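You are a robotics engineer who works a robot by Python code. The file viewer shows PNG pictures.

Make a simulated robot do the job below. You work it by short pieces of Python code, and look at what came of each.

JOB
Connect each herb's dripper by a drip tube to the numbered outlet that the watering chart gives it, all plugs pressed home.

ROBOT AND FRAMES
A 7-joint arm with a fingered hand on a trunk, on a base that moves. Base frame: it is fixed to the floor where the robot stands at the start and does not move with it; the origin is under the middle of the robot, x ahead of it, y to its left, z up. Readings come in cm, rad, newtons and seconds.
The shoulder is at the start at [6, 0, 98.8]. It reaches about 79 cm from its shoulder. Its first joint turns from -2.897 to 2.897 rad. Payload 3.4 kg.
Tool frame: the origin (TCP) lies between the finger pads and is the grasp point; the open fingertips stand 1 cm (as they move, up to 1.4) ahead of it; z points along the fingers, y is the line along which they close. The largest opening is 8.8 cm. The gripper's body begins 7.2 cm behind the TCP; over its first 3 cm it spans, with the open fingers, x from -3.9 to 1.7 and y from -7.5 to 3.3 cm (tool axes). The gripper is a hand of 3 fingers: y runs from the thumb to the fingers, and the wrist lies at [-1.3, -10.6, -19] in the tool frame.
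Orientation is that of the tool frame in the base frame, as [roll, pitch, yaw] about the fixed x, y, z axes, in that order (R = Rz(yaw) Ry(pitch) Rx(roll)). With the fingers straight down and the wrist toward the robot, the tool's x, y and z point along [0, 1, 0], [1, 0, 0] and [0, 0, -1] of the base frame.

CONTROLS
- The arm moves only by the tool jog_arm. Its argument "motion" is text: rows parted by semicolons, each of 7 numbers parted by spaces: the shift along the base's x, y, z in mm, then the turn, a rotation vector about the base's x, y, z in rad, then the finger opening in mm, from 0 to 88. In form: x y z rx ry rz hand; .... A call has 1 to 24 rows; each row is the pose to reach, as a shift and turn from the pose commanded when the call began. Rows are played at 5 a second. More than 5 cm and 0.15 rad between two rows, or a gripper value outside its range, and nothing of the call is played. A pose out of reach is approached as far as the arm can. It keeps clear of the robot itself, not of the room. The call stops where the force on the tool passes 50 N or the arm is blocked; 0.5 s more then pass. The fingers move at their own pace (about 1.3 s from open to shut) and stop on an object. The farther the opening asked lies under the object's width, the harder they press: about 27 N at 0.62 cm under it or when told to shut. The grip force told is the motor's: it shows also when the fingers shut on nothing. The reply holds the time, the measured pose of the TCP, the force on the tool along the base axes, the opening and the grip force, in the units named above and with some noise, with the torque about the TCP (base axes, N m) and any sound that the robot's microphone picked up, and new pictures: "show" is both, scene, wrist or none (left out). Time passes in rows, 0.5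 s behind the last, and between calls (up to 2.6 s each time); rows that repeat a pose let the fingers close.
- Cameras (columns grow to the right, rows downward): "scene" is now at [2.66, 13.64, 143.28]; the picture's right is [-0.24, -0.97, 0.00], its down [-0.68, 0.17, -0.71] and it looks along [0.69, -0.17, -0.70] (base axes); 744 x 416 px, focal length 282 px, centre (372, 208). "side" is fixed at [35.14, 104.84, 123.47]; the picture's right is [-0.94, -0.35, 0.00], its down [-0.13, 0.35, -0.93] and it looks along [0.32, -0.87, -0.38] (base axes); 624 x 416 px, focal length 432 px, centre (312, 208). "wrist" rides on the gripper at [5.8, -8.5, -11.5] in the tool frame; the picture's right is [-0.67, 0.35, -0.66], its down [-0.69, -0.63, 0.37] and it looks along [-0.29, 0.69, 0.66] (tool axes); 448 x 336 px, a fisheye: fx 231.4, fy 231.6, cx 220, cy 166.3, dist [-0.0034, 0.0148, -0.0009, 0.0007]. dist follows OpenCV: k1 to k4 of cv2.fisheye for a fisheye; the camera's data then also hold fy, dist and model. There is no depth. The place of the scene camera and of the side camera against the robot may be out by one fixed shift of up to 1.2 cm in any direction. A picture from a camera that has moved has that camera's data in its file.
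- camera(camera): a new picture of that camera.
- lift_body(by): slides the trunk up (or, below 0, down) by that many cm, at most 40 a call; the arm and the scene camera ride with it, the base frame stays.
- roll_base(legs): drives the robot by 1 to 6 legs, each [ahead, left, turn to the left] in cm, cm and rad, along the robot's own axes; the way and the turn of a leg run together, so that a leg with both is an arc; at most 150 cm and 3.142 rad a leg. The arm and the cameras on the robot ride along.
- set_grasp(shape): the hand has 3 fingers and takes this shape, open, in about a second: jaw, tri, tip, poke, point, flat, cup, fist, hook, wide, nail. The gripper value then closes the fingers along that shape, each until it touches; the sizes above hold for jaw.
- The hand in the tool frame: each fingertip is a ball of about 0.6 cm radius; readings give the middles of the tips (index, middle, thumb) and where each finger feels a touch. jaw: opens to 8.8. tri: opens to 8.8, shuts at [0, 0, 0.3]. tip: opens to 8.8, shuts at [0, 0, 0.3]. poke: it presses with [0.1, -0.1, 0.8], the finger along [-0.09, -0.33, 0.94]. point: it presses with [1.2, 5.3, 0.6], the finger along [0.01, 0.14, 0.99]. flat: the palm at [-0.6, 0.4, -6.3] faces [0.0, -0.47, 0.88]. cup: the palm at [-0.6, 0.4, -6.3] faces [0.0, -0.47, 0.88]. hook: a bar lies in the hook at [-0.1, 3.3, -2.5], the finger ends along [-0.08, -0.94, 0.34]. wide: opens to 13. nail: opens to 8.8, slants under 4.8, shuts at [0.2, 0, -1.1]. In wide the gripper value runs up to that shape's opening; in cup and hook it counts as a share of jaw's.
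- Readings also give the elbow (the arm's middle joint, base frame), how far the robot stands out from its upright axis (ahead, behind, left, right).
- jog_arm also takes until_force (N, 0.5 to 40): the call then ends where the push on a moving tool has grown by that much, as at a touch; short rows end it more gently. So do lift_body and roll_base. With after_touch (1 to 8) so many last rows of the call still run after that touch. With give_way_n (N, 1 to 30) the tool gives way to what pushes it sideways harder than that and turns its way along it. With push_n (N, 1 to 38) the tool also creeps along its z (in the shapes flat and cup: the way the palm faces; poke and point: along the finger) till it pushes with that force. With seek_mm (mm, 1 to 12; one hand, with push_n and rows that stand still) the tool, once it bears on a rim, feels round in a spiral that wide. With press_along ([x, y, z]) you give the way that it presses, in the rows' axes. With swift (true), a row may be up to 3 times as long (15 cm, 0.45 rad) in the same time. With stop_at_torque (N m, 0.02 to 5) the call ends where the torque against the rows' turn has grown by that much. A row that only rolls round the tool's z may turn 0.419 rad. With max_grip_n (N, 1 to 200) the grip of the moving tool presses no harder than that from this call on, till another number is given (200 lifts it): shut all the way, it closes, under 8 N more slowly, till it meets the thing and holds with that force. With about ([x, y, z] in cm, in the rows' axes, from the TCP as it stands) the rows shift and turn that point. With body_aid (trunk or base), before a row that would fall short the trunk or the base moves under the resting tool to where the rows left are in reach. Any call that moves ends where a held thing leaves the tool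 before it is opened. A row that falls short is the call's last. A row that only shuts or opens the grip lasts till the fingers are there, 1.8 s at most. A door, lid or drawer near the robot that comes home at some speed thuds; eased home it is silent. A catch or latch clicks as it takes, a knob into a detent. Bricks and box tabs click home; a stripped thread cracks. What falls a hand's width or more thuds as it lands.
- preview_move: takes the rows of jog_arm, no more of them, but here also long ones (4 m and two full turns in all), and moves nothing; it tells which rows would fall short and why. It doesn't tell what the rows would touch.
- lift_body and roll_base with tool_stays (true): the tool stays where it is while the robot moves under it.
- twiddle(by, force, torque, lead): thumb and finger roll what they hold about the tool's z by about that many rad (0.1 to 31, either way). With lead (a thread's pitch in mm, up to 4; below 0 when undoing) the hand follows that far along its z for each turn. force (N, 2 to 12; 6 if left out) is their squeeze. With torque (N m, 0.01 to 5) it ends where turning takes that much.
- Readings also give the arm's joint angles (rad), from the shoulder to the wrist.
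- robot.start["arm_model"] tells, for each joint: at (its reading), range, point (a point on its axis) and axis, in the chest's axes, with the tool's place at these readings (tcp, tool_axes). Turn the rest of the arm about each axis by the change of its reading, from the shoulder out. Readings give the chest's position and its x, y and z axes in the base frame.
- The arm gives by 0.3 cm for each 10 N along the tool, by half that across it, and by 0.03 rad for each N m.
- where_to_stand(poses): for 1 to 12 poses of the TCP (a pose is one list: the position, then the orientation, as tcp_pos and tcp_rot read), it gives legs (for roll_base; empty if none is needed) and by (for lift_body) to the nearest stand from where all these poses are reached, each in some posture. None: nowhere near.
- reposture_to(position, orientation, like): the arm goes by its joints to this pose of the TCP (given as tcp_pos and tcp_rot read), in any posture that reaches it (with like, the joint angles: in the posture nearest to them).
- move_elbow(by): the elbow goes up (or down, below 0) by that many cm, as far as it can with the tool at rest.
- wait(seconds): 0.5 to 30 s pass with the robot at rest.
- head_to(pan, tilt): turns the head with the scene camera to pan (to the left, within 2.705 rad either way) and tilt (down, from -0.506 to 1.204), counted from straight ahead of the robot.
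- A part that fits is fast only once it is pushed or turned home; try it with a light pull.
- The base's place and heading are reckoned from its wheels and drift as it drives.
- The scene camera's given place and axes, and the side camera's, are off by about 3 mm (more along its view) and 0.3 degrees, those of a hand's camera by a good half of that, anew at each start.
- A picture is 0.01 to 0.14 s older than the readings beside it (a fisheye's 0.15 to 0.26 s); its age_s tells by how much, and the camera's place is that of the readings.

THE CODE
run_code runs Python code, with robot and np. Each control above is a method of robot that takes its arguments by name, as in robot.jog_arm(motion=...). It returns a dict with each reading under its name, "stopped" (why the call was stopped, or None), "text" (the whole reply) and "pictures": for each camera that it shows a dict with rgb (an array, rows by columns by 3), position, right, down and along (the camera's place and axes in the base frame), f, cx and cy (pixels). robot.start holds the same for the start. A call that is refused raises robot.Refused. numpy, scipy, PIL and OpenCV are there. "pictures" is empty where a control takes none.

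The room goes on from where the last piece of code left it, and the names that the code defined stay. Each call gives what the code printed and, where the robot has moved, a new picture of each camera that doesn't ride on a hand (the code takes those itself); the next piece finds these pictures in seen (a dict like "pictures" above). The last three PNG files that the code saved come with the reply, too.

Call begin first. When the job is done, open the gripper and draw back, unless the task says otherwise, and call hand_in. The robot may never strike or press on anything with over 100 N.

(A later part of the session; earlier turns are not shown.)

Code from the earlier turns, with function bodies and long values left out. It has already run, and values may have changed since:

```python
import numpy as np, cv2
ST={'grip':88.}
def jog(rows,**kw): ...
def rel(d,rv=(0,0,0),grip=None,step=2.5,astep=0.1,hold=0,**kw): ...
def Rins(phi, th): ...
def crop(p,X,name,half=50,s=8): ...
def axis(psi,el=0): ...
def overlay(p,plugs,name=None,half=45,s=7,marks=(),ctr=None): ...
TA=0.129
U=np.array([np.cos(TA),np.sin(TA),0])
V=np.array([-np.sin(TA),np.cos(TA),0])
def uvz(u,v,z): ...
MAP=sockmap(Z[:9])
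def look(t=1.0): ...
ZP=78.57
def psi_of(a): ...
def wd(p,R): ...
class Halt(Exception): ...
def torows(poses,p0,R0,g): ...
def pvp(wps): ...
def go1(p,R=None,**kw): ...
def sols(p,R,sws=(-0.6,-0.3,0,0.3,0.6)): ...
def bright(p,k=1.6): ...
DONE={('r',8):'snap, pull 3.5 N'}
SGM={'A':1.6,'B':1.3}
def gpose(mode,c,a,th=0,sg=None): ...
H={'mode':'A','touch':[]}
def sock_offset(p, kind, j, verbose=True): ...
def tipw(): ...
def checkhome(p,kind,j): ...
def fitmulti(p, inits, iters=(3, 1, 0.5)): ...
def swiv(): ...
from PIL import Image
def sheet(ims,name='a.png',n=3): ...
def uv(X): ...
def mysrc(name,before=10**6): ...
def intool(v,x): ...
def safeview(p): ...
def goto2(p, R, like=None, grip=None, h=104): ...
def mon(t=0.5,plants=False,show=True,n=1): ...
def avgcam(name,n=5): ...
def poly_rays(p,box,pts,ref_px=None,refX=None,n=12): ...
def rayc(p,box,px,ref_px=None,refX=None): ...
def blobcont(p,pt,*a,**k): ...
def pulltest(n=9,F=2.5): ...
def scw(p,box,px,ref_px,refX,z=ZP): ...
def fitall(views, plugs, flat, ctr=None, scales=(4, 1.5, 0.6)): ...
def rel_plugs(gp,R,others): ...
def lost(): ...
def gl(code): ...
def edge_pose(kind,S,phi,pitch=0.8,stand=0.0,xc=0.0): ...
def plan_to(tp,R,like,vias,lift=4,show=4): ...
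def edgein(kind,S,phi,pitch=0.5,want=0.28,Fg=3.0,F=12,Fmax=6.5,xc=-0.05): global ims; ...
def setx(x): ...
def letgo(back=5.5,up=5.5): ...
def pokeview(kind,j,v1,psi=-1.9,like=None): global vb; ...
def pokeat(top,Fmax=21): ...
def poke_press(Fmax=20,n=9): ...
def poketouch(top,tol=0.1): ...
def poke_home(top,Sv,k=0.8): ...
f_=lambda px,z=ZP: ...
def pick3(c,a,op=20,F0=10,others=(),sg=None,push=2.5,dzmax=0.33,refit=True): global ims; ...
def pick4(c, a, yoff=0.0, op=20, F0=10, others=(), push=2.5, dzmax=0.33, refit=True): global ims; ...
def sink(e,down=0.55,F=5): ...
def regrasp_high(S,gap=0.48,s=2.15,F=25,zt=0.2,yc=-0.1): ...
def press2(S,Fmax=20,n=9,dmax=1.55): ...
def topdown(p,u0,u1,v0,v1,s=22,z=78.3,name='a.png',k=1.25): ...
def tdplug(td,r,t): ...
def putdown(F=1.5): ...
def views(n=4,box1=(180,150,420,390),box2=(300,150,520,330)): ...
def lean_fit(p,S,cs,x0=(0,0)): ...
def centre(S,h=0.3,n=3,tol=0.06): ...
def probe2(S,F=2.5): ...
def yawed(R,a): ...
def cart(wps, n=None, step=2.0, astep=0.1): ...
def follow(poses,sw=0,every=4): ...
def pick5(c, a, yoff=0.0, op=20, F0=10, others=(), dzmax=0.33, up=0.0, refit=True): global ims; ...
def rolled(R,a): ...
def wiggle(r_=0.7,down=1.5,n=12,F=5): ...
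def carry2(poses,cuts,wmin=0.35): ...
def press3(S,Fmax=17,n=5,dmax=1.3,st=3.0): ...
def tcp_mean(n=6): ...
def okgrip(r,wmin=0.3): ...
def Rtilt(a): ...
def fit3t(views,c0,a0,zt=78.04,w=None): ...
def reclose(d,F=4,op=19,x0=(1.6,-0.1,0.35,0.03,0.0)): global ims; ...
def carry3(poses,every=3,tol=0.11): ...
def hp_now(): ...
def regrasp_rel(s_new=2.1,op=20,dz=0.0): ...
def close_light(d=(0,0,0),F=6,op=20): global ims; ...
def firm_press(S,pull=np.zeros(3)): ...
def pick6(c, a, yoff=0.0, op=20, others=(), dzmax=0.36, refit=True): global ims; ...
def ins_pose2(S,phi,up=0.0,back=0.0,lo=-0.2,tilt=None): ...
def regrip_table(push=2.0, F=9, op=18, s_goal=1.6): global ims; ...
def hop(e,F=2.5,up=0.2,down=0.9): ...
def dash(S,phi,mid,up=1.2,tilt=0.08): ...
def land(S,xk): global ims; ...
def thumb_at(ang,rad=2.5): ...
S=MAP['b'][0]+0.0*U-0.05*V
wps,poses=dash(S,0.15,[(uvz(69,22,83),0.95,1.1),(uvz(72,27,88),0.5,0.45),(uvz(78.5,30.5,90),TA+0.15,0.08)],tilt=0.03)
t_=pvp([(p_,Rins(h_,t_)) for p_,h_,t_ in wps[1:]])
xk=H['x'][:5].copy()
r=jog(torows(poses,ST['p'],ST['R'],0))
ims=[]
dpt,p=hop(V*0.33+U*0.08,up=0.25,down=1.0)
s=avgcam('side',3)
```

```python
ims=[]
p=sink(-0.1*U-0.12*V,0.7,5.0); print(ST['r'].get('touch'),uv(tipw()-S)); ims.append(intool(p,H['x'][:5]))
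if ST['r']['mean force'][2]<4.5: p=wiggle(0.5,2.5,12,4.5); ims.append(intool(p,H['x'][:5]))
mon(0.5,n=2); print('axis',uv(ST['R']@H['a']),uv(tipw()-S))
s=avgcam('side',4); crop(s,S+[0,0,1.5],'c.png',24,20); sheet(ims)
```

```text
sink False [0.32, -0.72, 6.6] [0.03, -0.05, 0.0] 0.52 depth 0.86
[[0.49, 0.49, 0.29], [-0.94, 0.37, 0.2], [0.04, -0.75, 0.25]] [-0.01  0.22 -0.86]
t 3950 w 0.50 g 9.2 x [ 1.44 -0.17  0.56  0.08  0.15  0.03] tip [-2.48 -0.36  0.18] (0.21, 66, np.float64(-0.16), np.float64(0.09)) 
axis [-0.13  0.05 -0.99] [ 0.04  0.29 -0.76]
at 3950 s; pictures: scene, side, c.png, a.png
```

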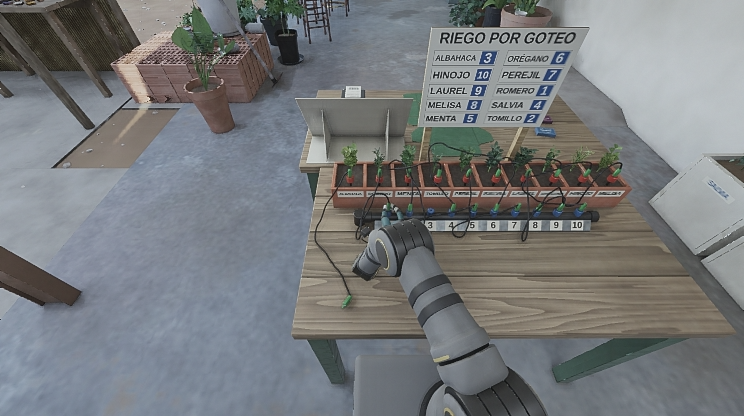

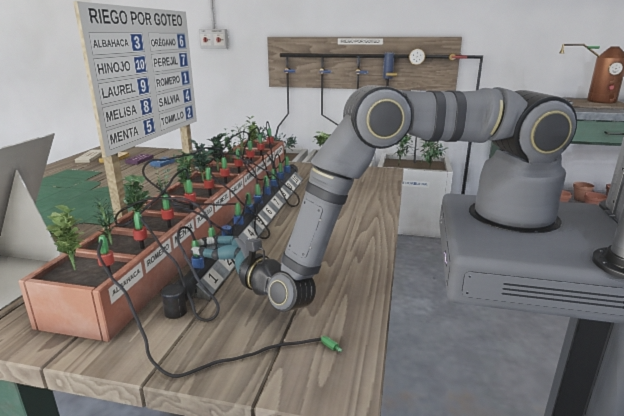

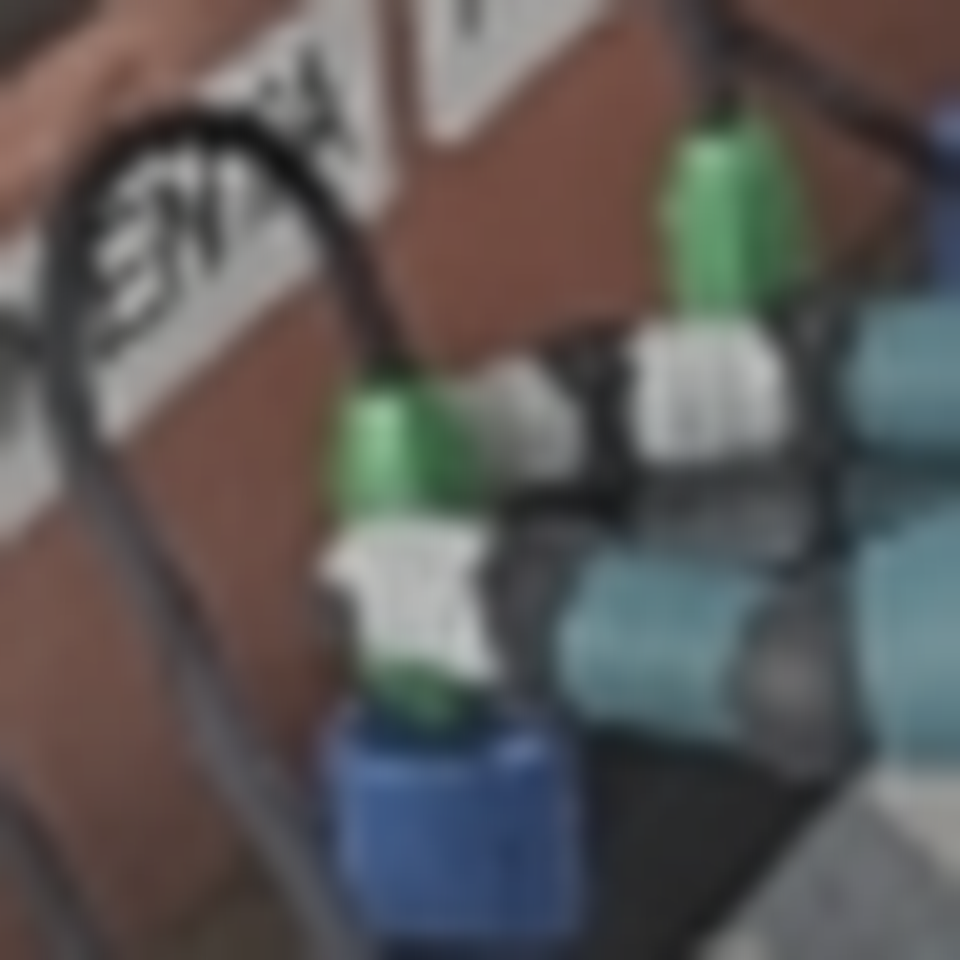

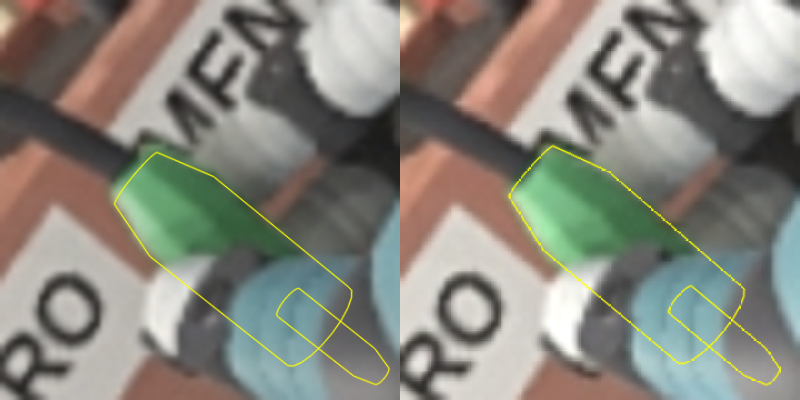

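```python
p=regrasp_rel(2.05,op=17,dz=0.33)
ims=[intool(p,[2.05,-0.12,0.31,0.0,0.13]),overlay(bright(p,1.3),[],half=70,s=4,ctr=MAP['b'][0]+[0,0,2],marks=[MAP['b'][0]])]
s=avgcam('side',4); crop(s,S+[0,0,1.5],'c.png',24,20); sheet(ims)
```

```text
unloaded [0.0, 0.43, 2.56]
None
at 3955 s; pictures: scene, side, c.png, a.png
```

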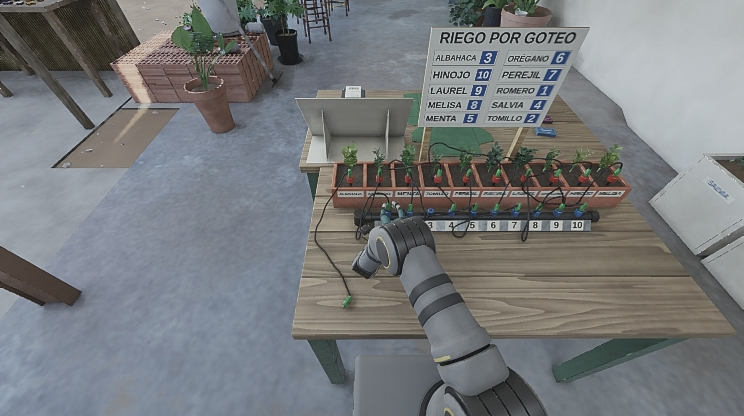

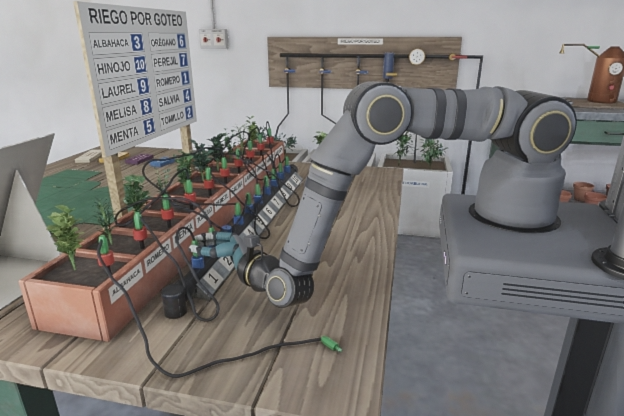

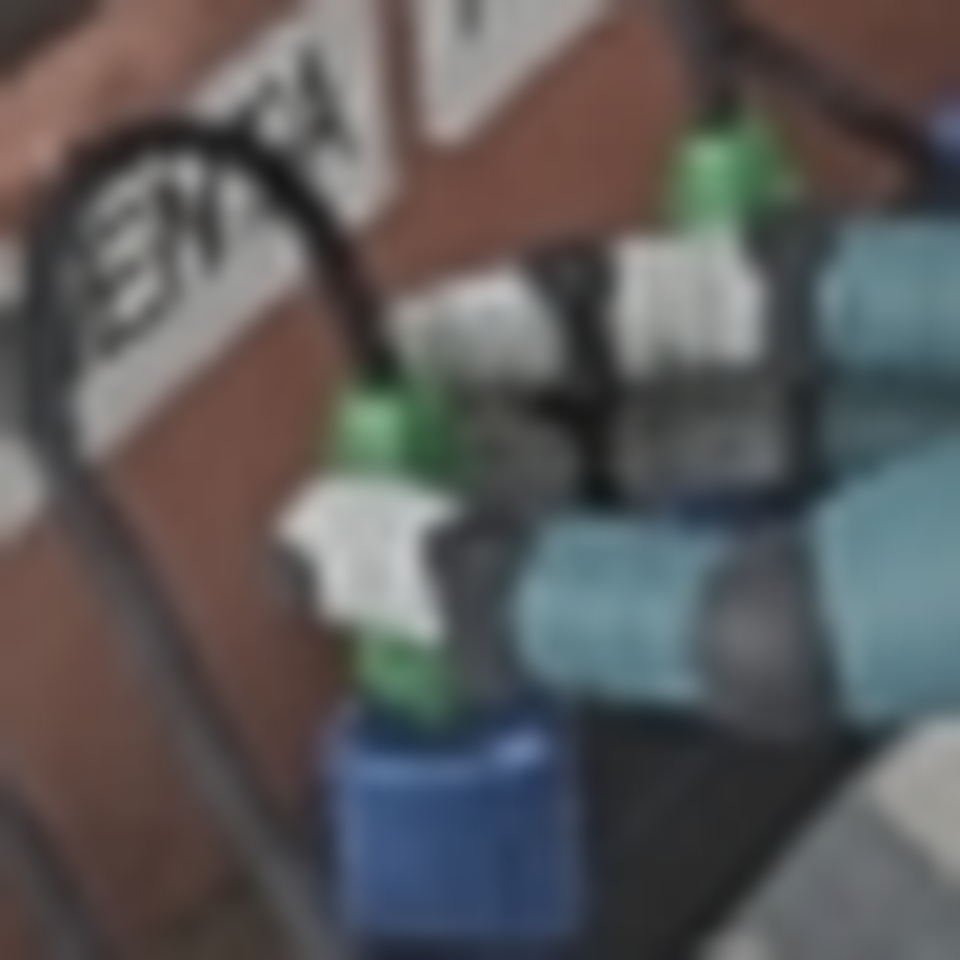

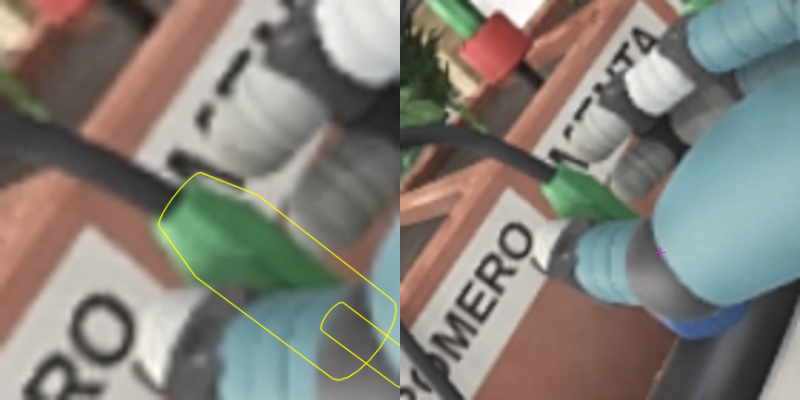

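```python
p=close_light((0.0,-0.05,0.02),F=6,op=17)
print('axis',uv(ST['R']@H['a']),uv(tipw()-S))
s=avgcam('side',4); crop(s,S+[0,0,1.5],'c.png',24,20); sheet(ims)
```

```text
t 3958 w 0.63 g 6.6 x [ 1.96 -0.13  0.15 -0.01  0.01  0.04] tip [-3.04 -0.1   0.12] (0.19, 53, np.float64(-0.18), np.float64(-0.05)) 
0.63 6.6 [[0.41, 0.28, 0.37], [-0.9, 0.37, 0.33], [-0.03, -0.74, 0.27]] [0.11, 0.22, -0.11]
axis [ 0.02 -0.01 -1.  ] [ 0.29  0.16 -0.69]
at 3959 s; pictures: scene, side, c.png, a.png
```

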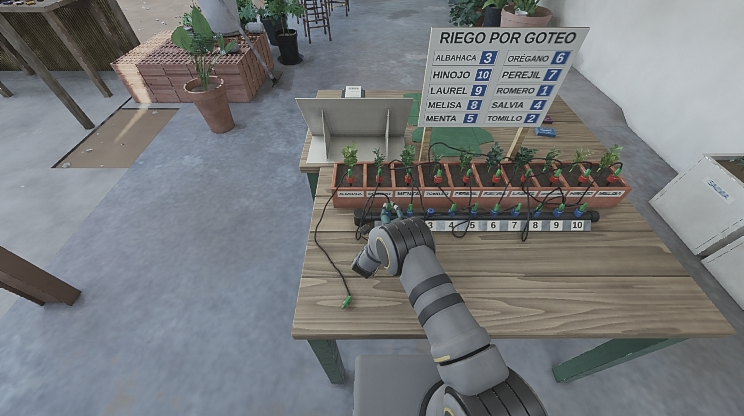

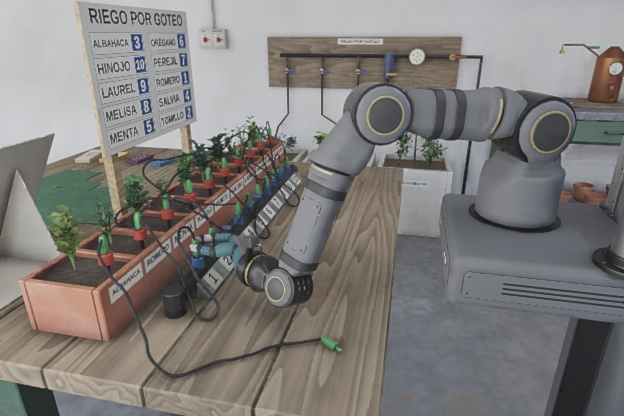

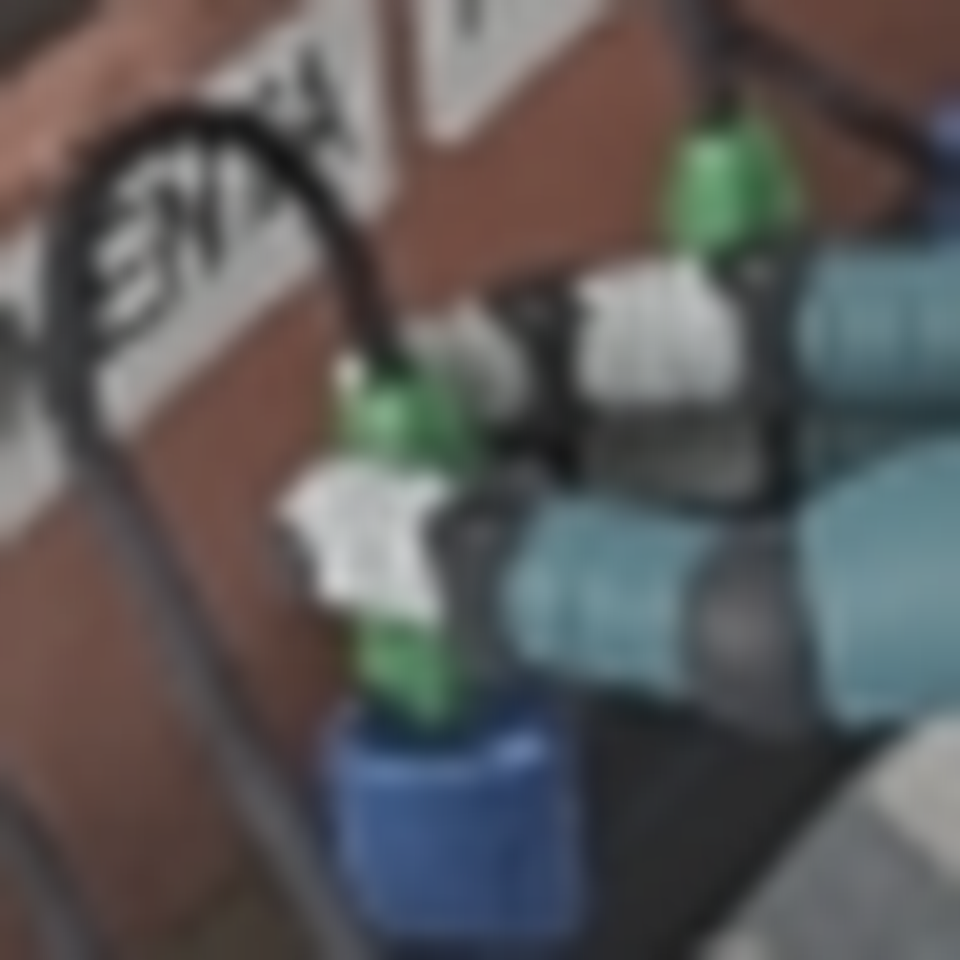

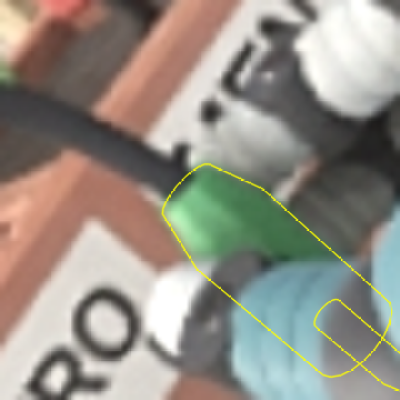

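```python
jog([[0,0,0,0,0,0,16]]*3)
p=close_light((0.07,-0.03,-0.13),F=6,op=16)
print('axis',uv(ST['R']@H['a']),uv(tipw()-S))
s=avgcam('side',4); crop(s,S+[0,0,1.5],'c.png',24,20); sheet(ims)
```

```text
t 3964 w 0.63 g 6.4 x [ 2.06 -0.05  0.29 -0.02 -0.01  0.16] tip [-3.13  0.03  0.33] (0.22, 49, np.float64(-0.07), np.float64(-0.1)) 
0.63 6.4 [[0.44, 0.45, 0.42], [-0.8, 0.59, 0.26], [0.02, -0.65, 0.31]] [0.33, 0.23, 0.78]
axis [ 0.05 -0.02 -1.  ] [ 0.44  0.04 -0.57]
at 3964 s; pictures: scene, side, c.png, a.png
```

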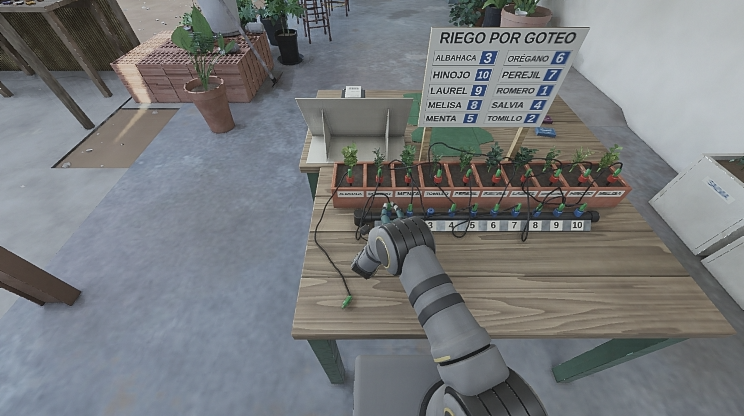

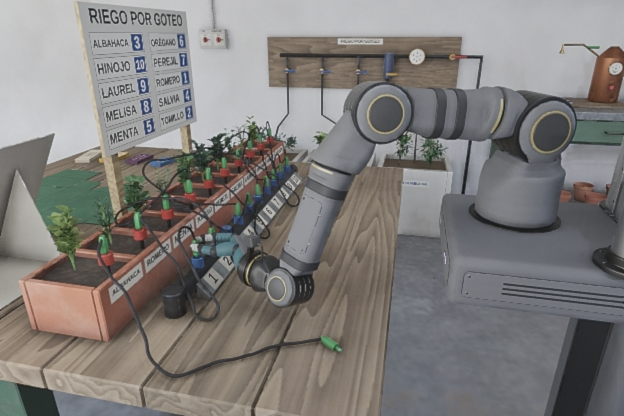

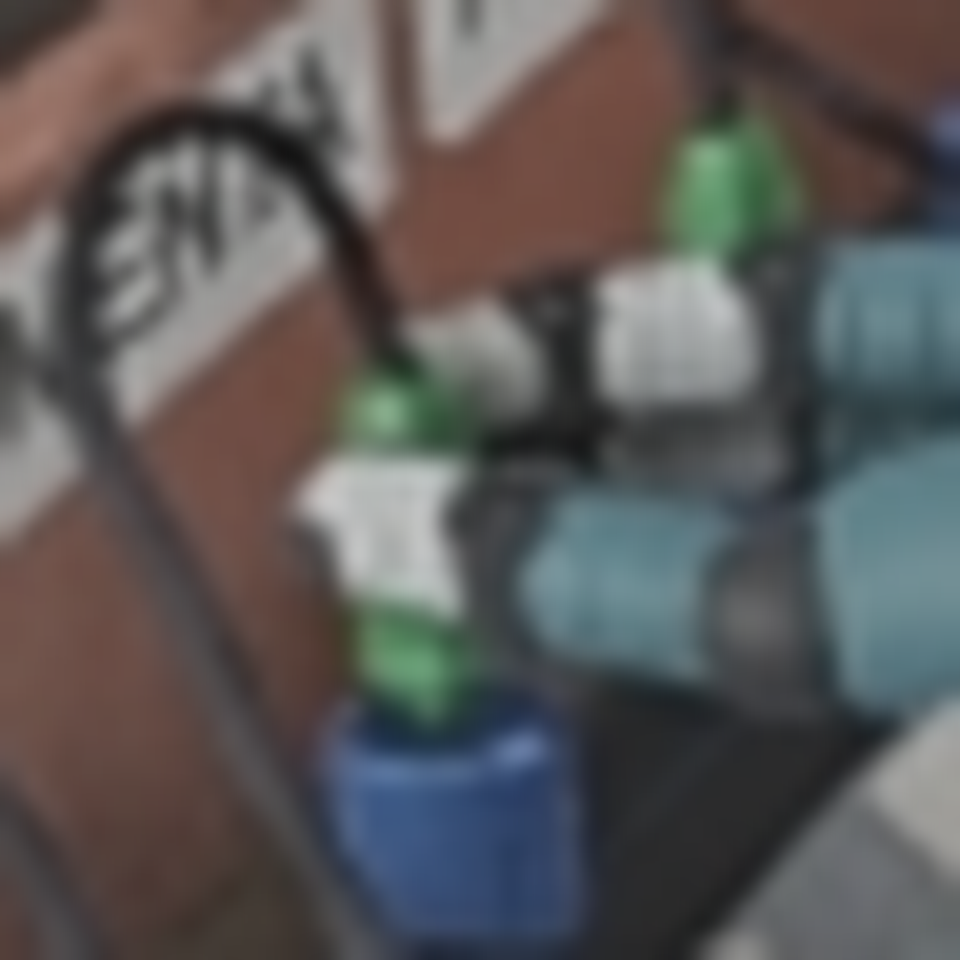

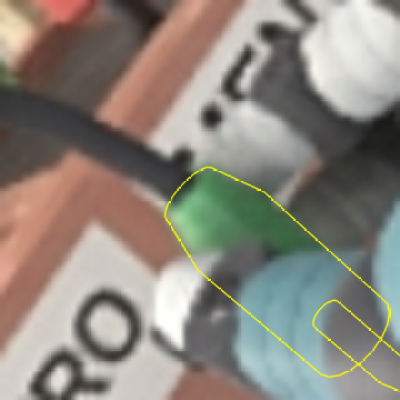

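```python
ims=[]
ok=firm_press(S,pull=-0.08*U)
s=avgcam('side',4); crop(s,S+[0,0,1.5],'c.png',24,20); p=look(0.5); sheet([intool(p,H['x'][:5])])
```

```text
0.49 21.8 [[0.49, 0.46, 0.37], [-0.83, 0.56, 0.25], [0.01, -0.57, 0.31]] [-0.35, 1.32, 0.18]
pulled [0.15, 0.96, 2.86] [[0.63, 0.55, 0.33], [-0.78, 0.57, 0.2], [0.22, -0.52, 0.27]]
  press [0.12 0.42 7.  ] depth 0.60 0.49 [[0.58, 0.49, 0.29], [-0.85, 0.43, 0.33], [0.07, -0.61, 0.29]]
  press [ 1.08  0.08 10.39] depth 0.97 0.49 [[0.59, 0.52, 0.29], [-0.78, 0.64, 0.2], [0.21, -0.62, 0.3]]
   ** heard snap 3969.1
  press [0.66 0.03 8.2 ] depth 1.22 0.49 [[0.55, 0.48, 0.29], [-0.81, 0.56, 0.21], [0.19, -0.53, 0.23]]
snap True
at 3970 s; pictures: scene, side, c.png, a.png
```

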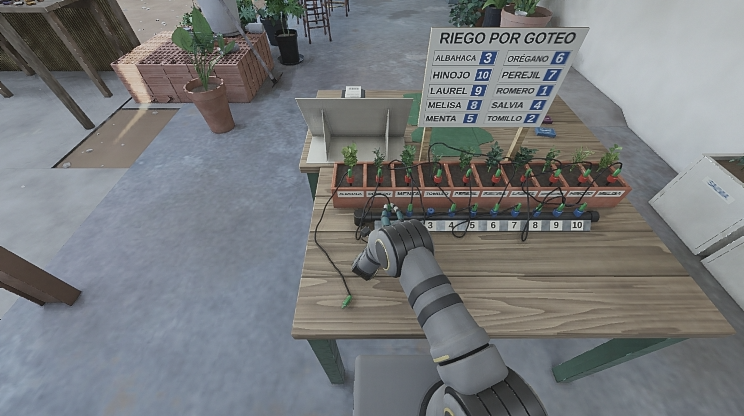

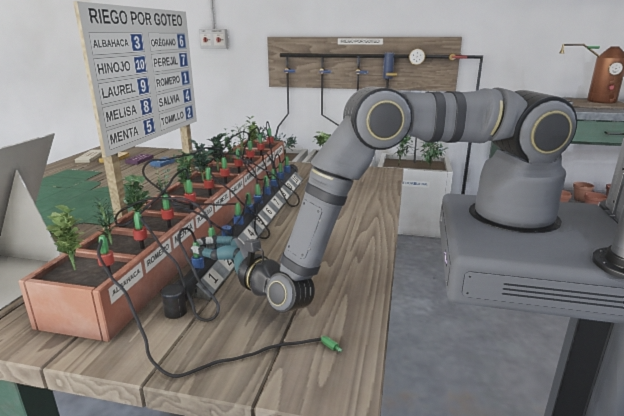

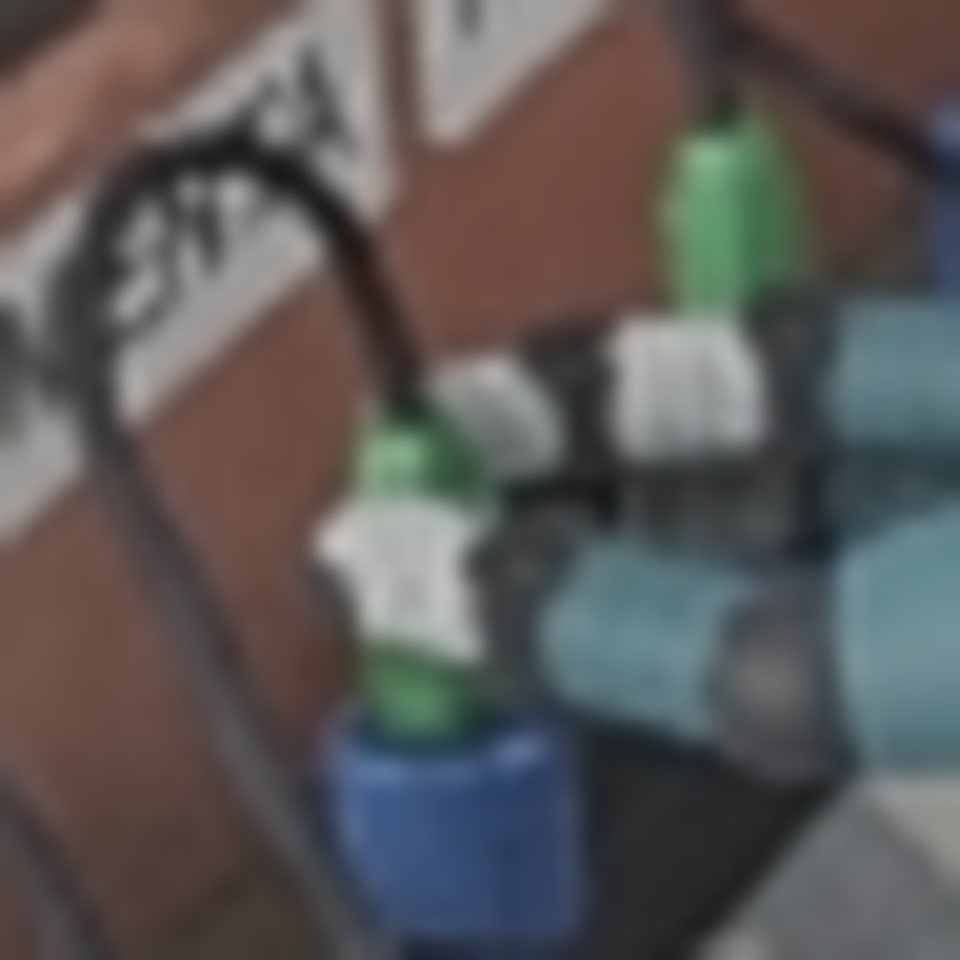

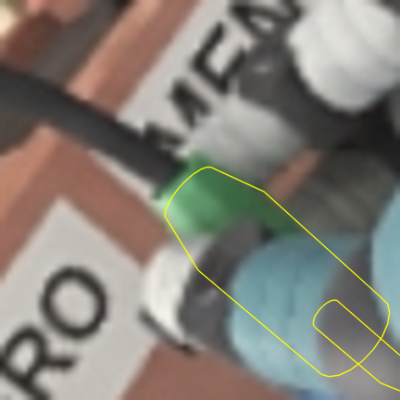

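```python
p=letgo(back=5.5,up=6); im=checkhome(p,'b',0); DONE[('b',0)]='snap'
v=goto2(uvz(76,17,95),Rins(TA+0.15,0.5),grip=22); v=look(0.8); d2=sock_offset(v,'b',2)
sheet([im,overlay(bright(v,1.2),[],half=90,s=4,ctr=MAP['b'][2],marks=[MAP['b'][2]+d2])],n=2)
Image.fromarray(np.asarray(bright(v,1.2)['rgb'])).resize((1120,840),Image.BICUBIC).save('b.png')
s=avgcam('side',5); crop(s,MAP['b'][2],'c.png',40,12)
```

```text
gap of b 0 = -0.1
goto q [-0.09  0.48 -0.    2.33  0.77 -0.93  1.01] 0 0.23
travel rows 11 clear 8.2 end [73.31 26.29 95.  ]
   offset [0. 0. 0.] holes [] outlines []
at 3981 s; pictures: scene, side, a.png, b.png, c.png
```

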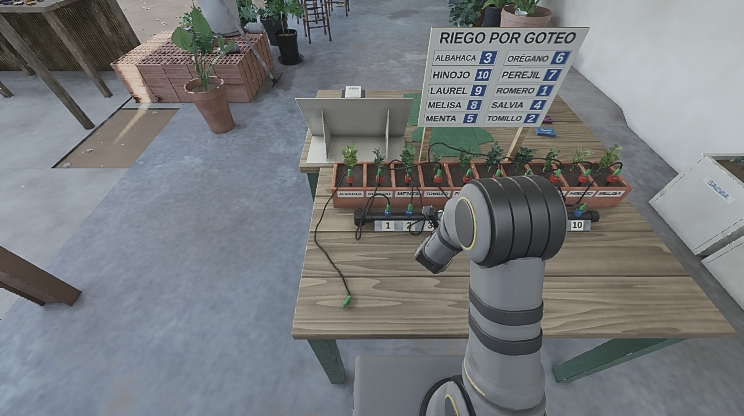

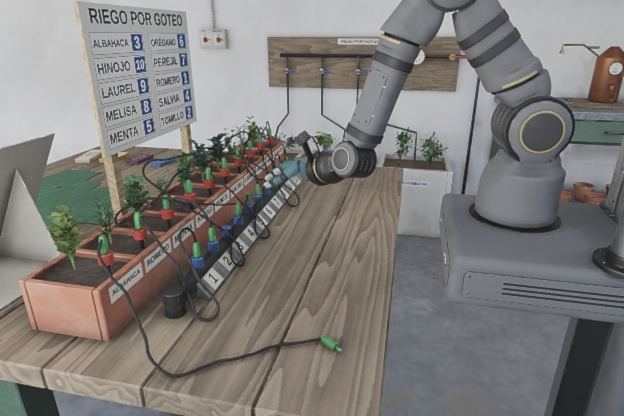

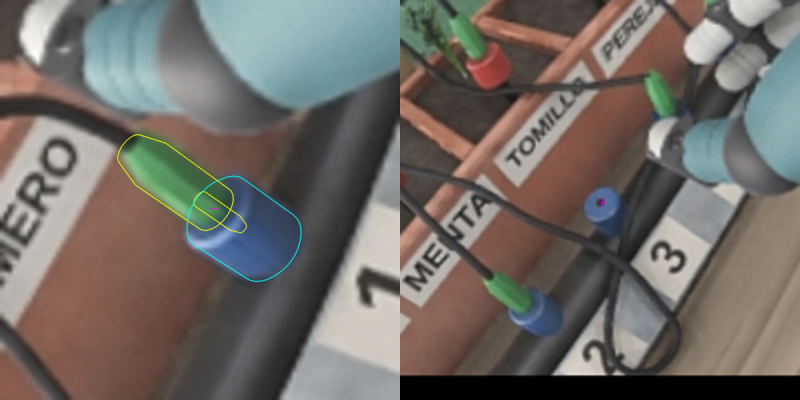

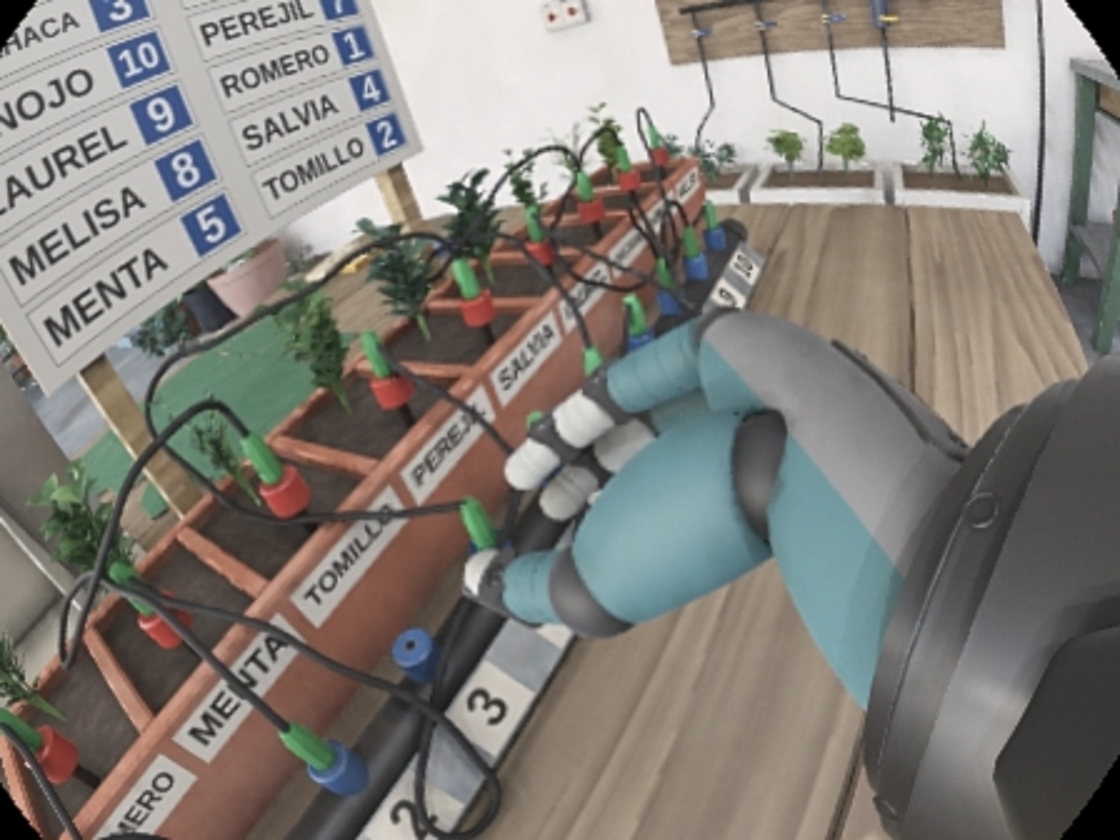

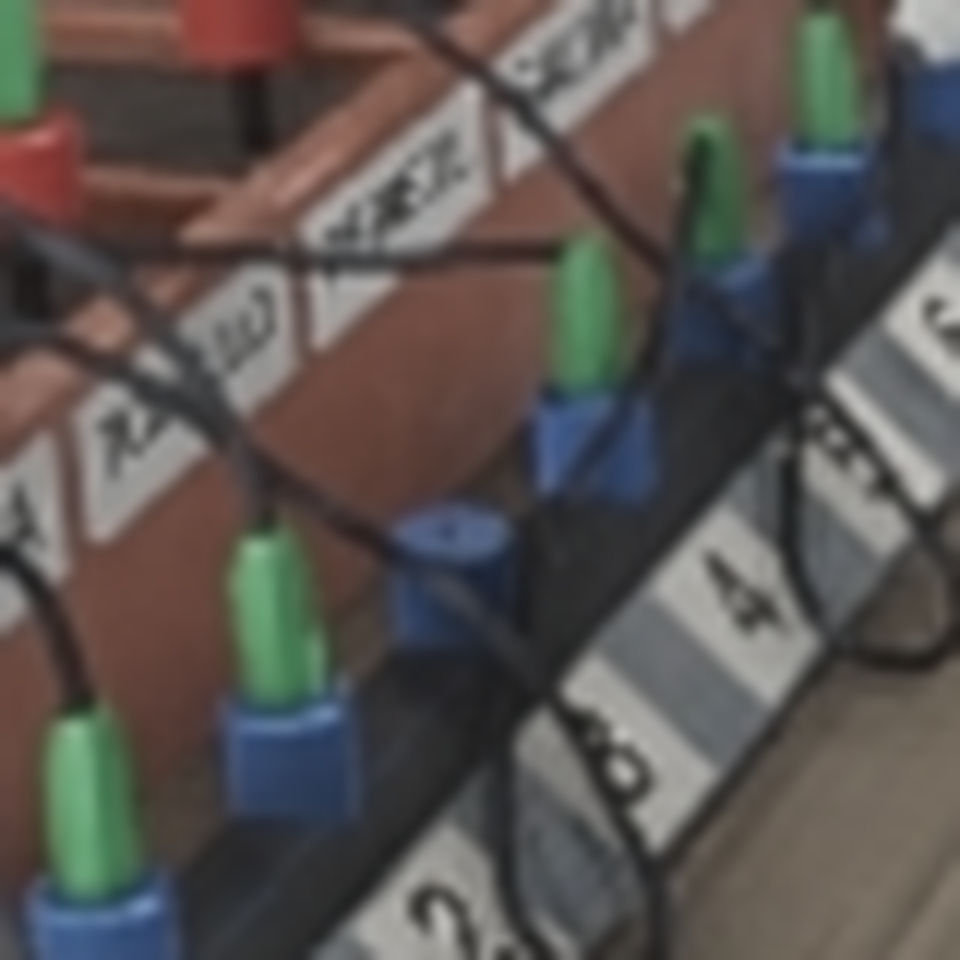

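```python
c=uvz(56.4,45.4,ZP); 
for psi in (2.52,2.9,3.3,3.6):
    a=axis(TA+psi); gp,R=gpose('A',c,a); print(psi,round(wd(gp,R),1),[(s_[0],s_[1],round(s_[2],2)) for s_ in sols(gp,R,(0,0.35))])
S=MAP['b'][2]
for phi in (0,0.2,-0.2): 
    R=Rins(TA+phi,0); print(phi,round(wd(S+[0,0,2.7],R),1),[(s_[0],round(s_[2],2)) for s_ in sols(S+[0,0,2.7],R,(0,)) if s_[0][5]<0])
```

```text
2.52 47.5 [(array([-0.47,  1.08,  0.39,  1.44,  2.69, -1.36,  0.08]), 0.35, np.float64(0.17))]
2.9 46.4 [(array([-0.84,  1.  , -0.  ,  1.51, -0.31,  1.23,  2.84]), 0, np.float64(0.16)), (array([-0.84,  1.  , -0.  ,  1.51,  2.83, -1.23, -0.3 ]), 0, np.float64(0.03)), (array([-0.54,  1.05,  0.39,  1.51,  2.5 , -1.33, -0.1 ]), 0.35, np.float64(0.36))]
3.3 44.0 [(array([-0.92,  0.94, -0.  ,  1.65, -0.52,  1.09,  2.69]), 0, np.float64(0.31)), (array([-0.92,  0.94, -0.  ,  1.65,  2.62, -1.09, -0.45]), 0, np.float64(0.24)), (array([-0.59,  0.99,  0.4 ,  1.65, -0.86,  1.24,  2.89]), 0.35, np.float64(0.11)), (array([-0.59,  0.99,  0.4 ,  1.65,  2.29, -1.24, -0.25]), 0.35, np.float64(0.58))]
3.6 41.6 [(array([-0.96,  0.88, -0.  ,  1.77, -0.7 ,  0.96,  2.62]), 0, np.float64(0.38)), (array([-0.96,  0.88, -0.  ,  1.77,  2.44, -0.96, -0.52]), 0, np.float64(0.42)), (array([-0.6 ,  0.94,  0.42,  1.77, -1.04,  1.15,  2.8 ]), 0.35, np.float64(0.2)), (array([-0.6 ,  0.94,  0.42,  1.77,  2.1 , -1.15, -0.34]), 0.35, np.float64(0.76))]
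0 45.3 [(array([-0.17,  1.27,  0.  ,  1.58,  0.84, -1.37,  1.35]), np.float64(0.64))]
0.2 43.5 [(array([-0.07,  1.24,  0.  ,  1.68,  0.53, -1.37,  1.46]), np.float64(0.63))]
-0.2 48.0 [(array([-0.25,  1.32,  0.  ,  1.41,  1.12, -1.39,  1.21]), np.float64(0.62))]
at 3981 s; pictures: none, as the robot has not moved
```

```python
R=Rins(0.6,np.pi/2); op=44; th_=R@np.array([0,-(op/20+0.72),0.3])
hp=uvz(57,42,85); S_=[s_ for s_ in sols(hp,R,(0,)) if s_[0][5]<0]; print(S_)
v2=goto2(hp,R,like=S_[0][0][4:],grip=op); v2=look(0.8); print(ST['q'],swiv())
c,a=fitmulti(v2,[(uvz(56.4,45.4,ZP),axis(TA+2.52))],iters=(6,4,2,1,0.5))[0]; rear=c-a*2.96; print(uv(rear),psi_of(a)-TA)
a0_=psi_of(a)-TA-0.72; tp=thumb_at(a0_)
ims=[overlay(bright(v2,1.3),[(c,a)],half=60,s=5,ctr=c,marks=[tp+th_])]; sheet(ims)
```

```text
[(array([-0.92,  0.6 , -0.  ,  2.02,  2.42, -0.97, -0.57]), 0, np.float64(0.44497150161950794))]
goto q [-0.92  0.6  -0.    2.02  2.42 -0.97 -0.57] 0 0.44
travel rows 21 clear 9.4 end [51.35 48.74 85.  ]
[-0.51  0.66  0.45  2.02  2.17 -1.12 -0.42] 0.2736333915011141
multi [([50.6, 52.2], 2.67)] 0.2
[59.13 43.87 78.57] 2.5480234667054082
at 3989 s; pictures: scene, side, a.png
```

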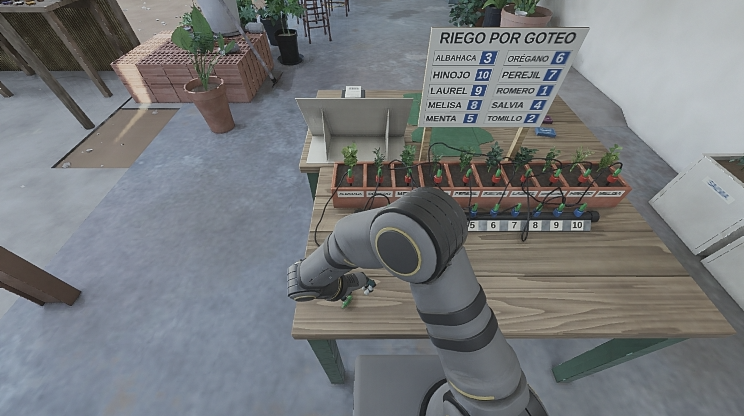

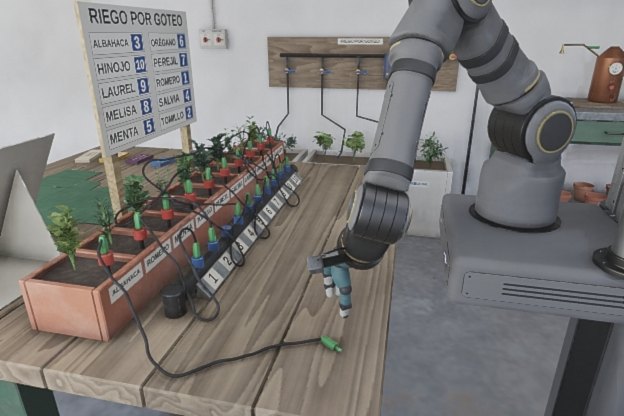

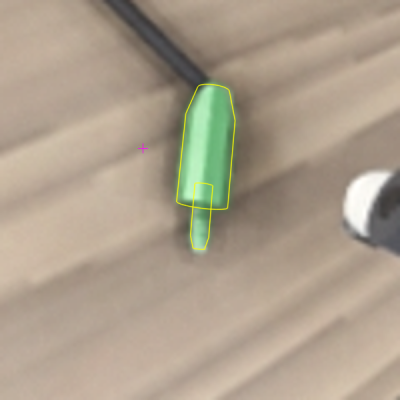

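```python
go1(tp+[0,0,2.0],R,grip=op,step=1.5); v=look(0.6); d=tp-ST['p']
r=jog([[d[0]*10,d[1]*10,-4,0,0,0,op],[d[0]*10,d[1]*10,-8,0,0,0,op]]+[[d[0]*10,d[1]*10,-8-0.9*(i+1),0,0,0,op] for i in range(18)],until_force=1.5); v=look(0.5); dz=ST['p'][2]-tp[2]; print('dz',dz,r.get('touch'))
ims=[overlay(bright(v,1.3),[(c,a)],half=70,s=4,ctr=c)]
if dz<0.5:
    z=ST['p'][2]+0.15
    poses=[(np.r_[thumb_at(t)[:2],z],R) for t in np.linspace(a0_,2.8,9)]
    r=jog(torows(poses,ST['p'],ST['R'],op),until_force=4); v=look(0.5); print(r['stopped']); ims.append(overlay(bright(v,1.3),[],half=70,s=4,ctr=rear))
    rel(-R[:,1]*0.4+[0,0,0.3]); rel([0,0,4],step=1.2); go1(uvz(56,42,84),R,grip=22); v2=look(0.7); td=topdown(v2,50,68,34,54,s=40,name='b.png'); print(ST['q'],swiv())
sheet(ims)
```

```text
dz 0.11889898218727524 None
None
[-0.52  0.69  0.46  2.04  2.15 -1.11 -0.37] 0.28845255030172934
at 4002 s; pictures: scene, side, b.png, a.png
```

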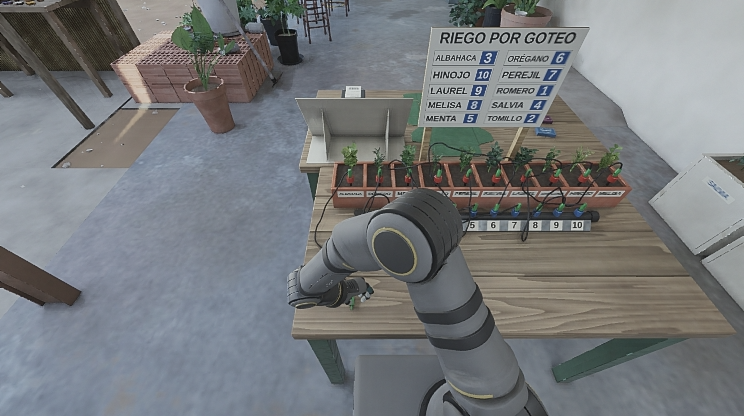

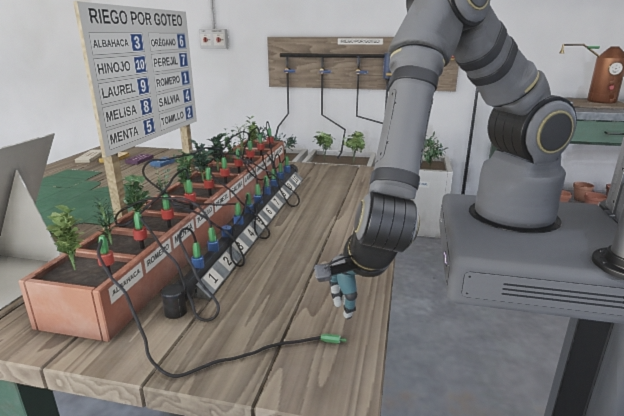

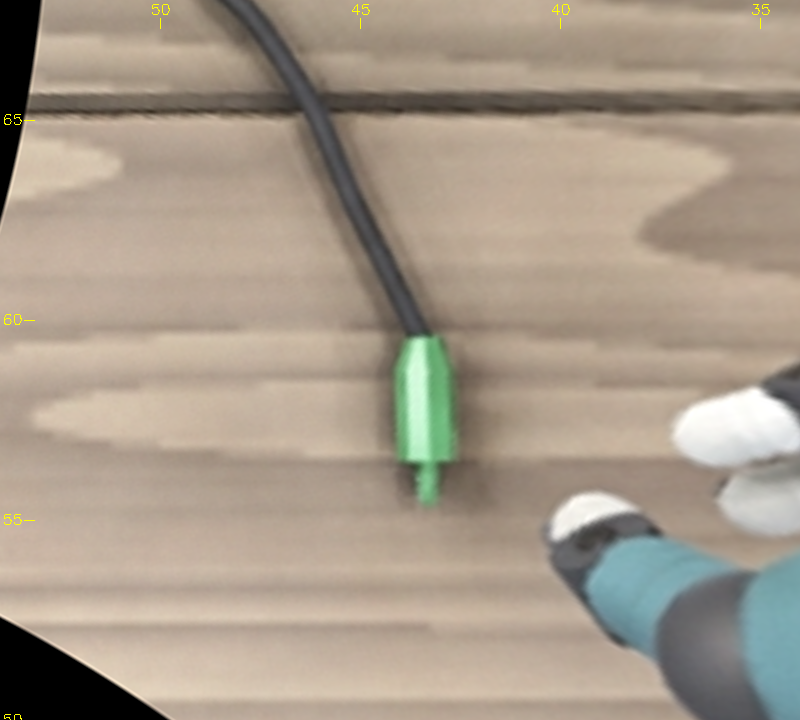

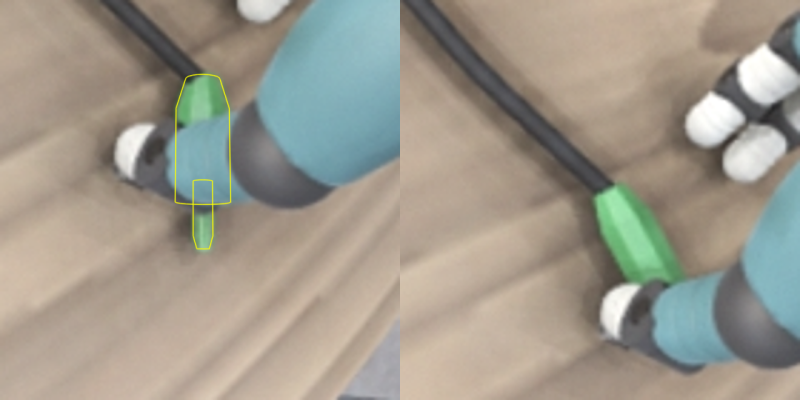

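```python
c,a=tdplug(td,(422,338),(429,505)); c,a=fitmulti(v2,[(c,a)])[0]; print(uv(c),psi_of(a)-TA)
SGM['A']=1.7
gp,R=gpose('A',c,a); print(pvp([(gp+[0,0,3.5],R),(gp,R)])); go1(gp+[0,0,3.5],R,grip=20); v=look(0.6); print(ST['q'],swiv())
c,a=fitmulti(v,[(c,a)])[0]
ims=[]
try:
    c,a=pick5(c,a,0.0,20,F0=9)
except Halt as e: print('halt',e)
print(ST['r'].get('touch'),ST['q'],swiv()); sheet(ims,n=4)
```

```text
multi [([50.7, 50.17], -2.98)] 0.12
[56.53 43.5  78.57] -3.1000748686569337
every row is in reach
[-0.51  0.88  0.43  1.72  2.37 -1.28 -0.24] 0.3315038253312493
multi [([50.53, 50.14], -2.98)] 0.09
multi [([50.5, 50.19], -2.97)] 0.15
down dz 0.14 tool [-1.57 -0.14  0.44] [0.28, -0.31, 1.72] [[0.79, 1.72, 0.99], None, None] [[0.78, 1.67, 1.02], None, None]
shut 0.75 8.7 [[0.59, 0.66, 0.55], [-0.96, 0.55, 0.29], [0.02, -0.65, 0.16]] None dz 0.17
t 4014 w 0.78 g 9.2 x [ 1.6  -0.1   0.49  0.05  0.09  0.15] tip [-2.67 -0.24  0.26] (0.17, 56, np.float64(-0.08), np.float64(0.08)) 
t 4015 w 0.77 g 9.3 x [ 1.59 -0.1   0.48  0.03  0.07  0.1 ] tip [-2.66 -0.19  0.29] (0.15, 56, np.float64(-0.09), np.float64(0.02)) 
t 4016 w 0.72 g 8.9 x [ 1.54 -0.1   0.51  0.03  0.07  0.15] tip [-2.62 -0.17  0.32] (0.12, 56, np.float64(-0.09), np.float64(0.01)) 
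[[0.59, 0.52, 0.37], [-0.79, 0.5, 0.19], [-0.02, -0.71, 0.21]] [-0.52  0.94  0.41  1.7   2.34 -1.25 -0.22] 0.3413556657886753
at 4016 s; pictures: scene, side, a.png
```

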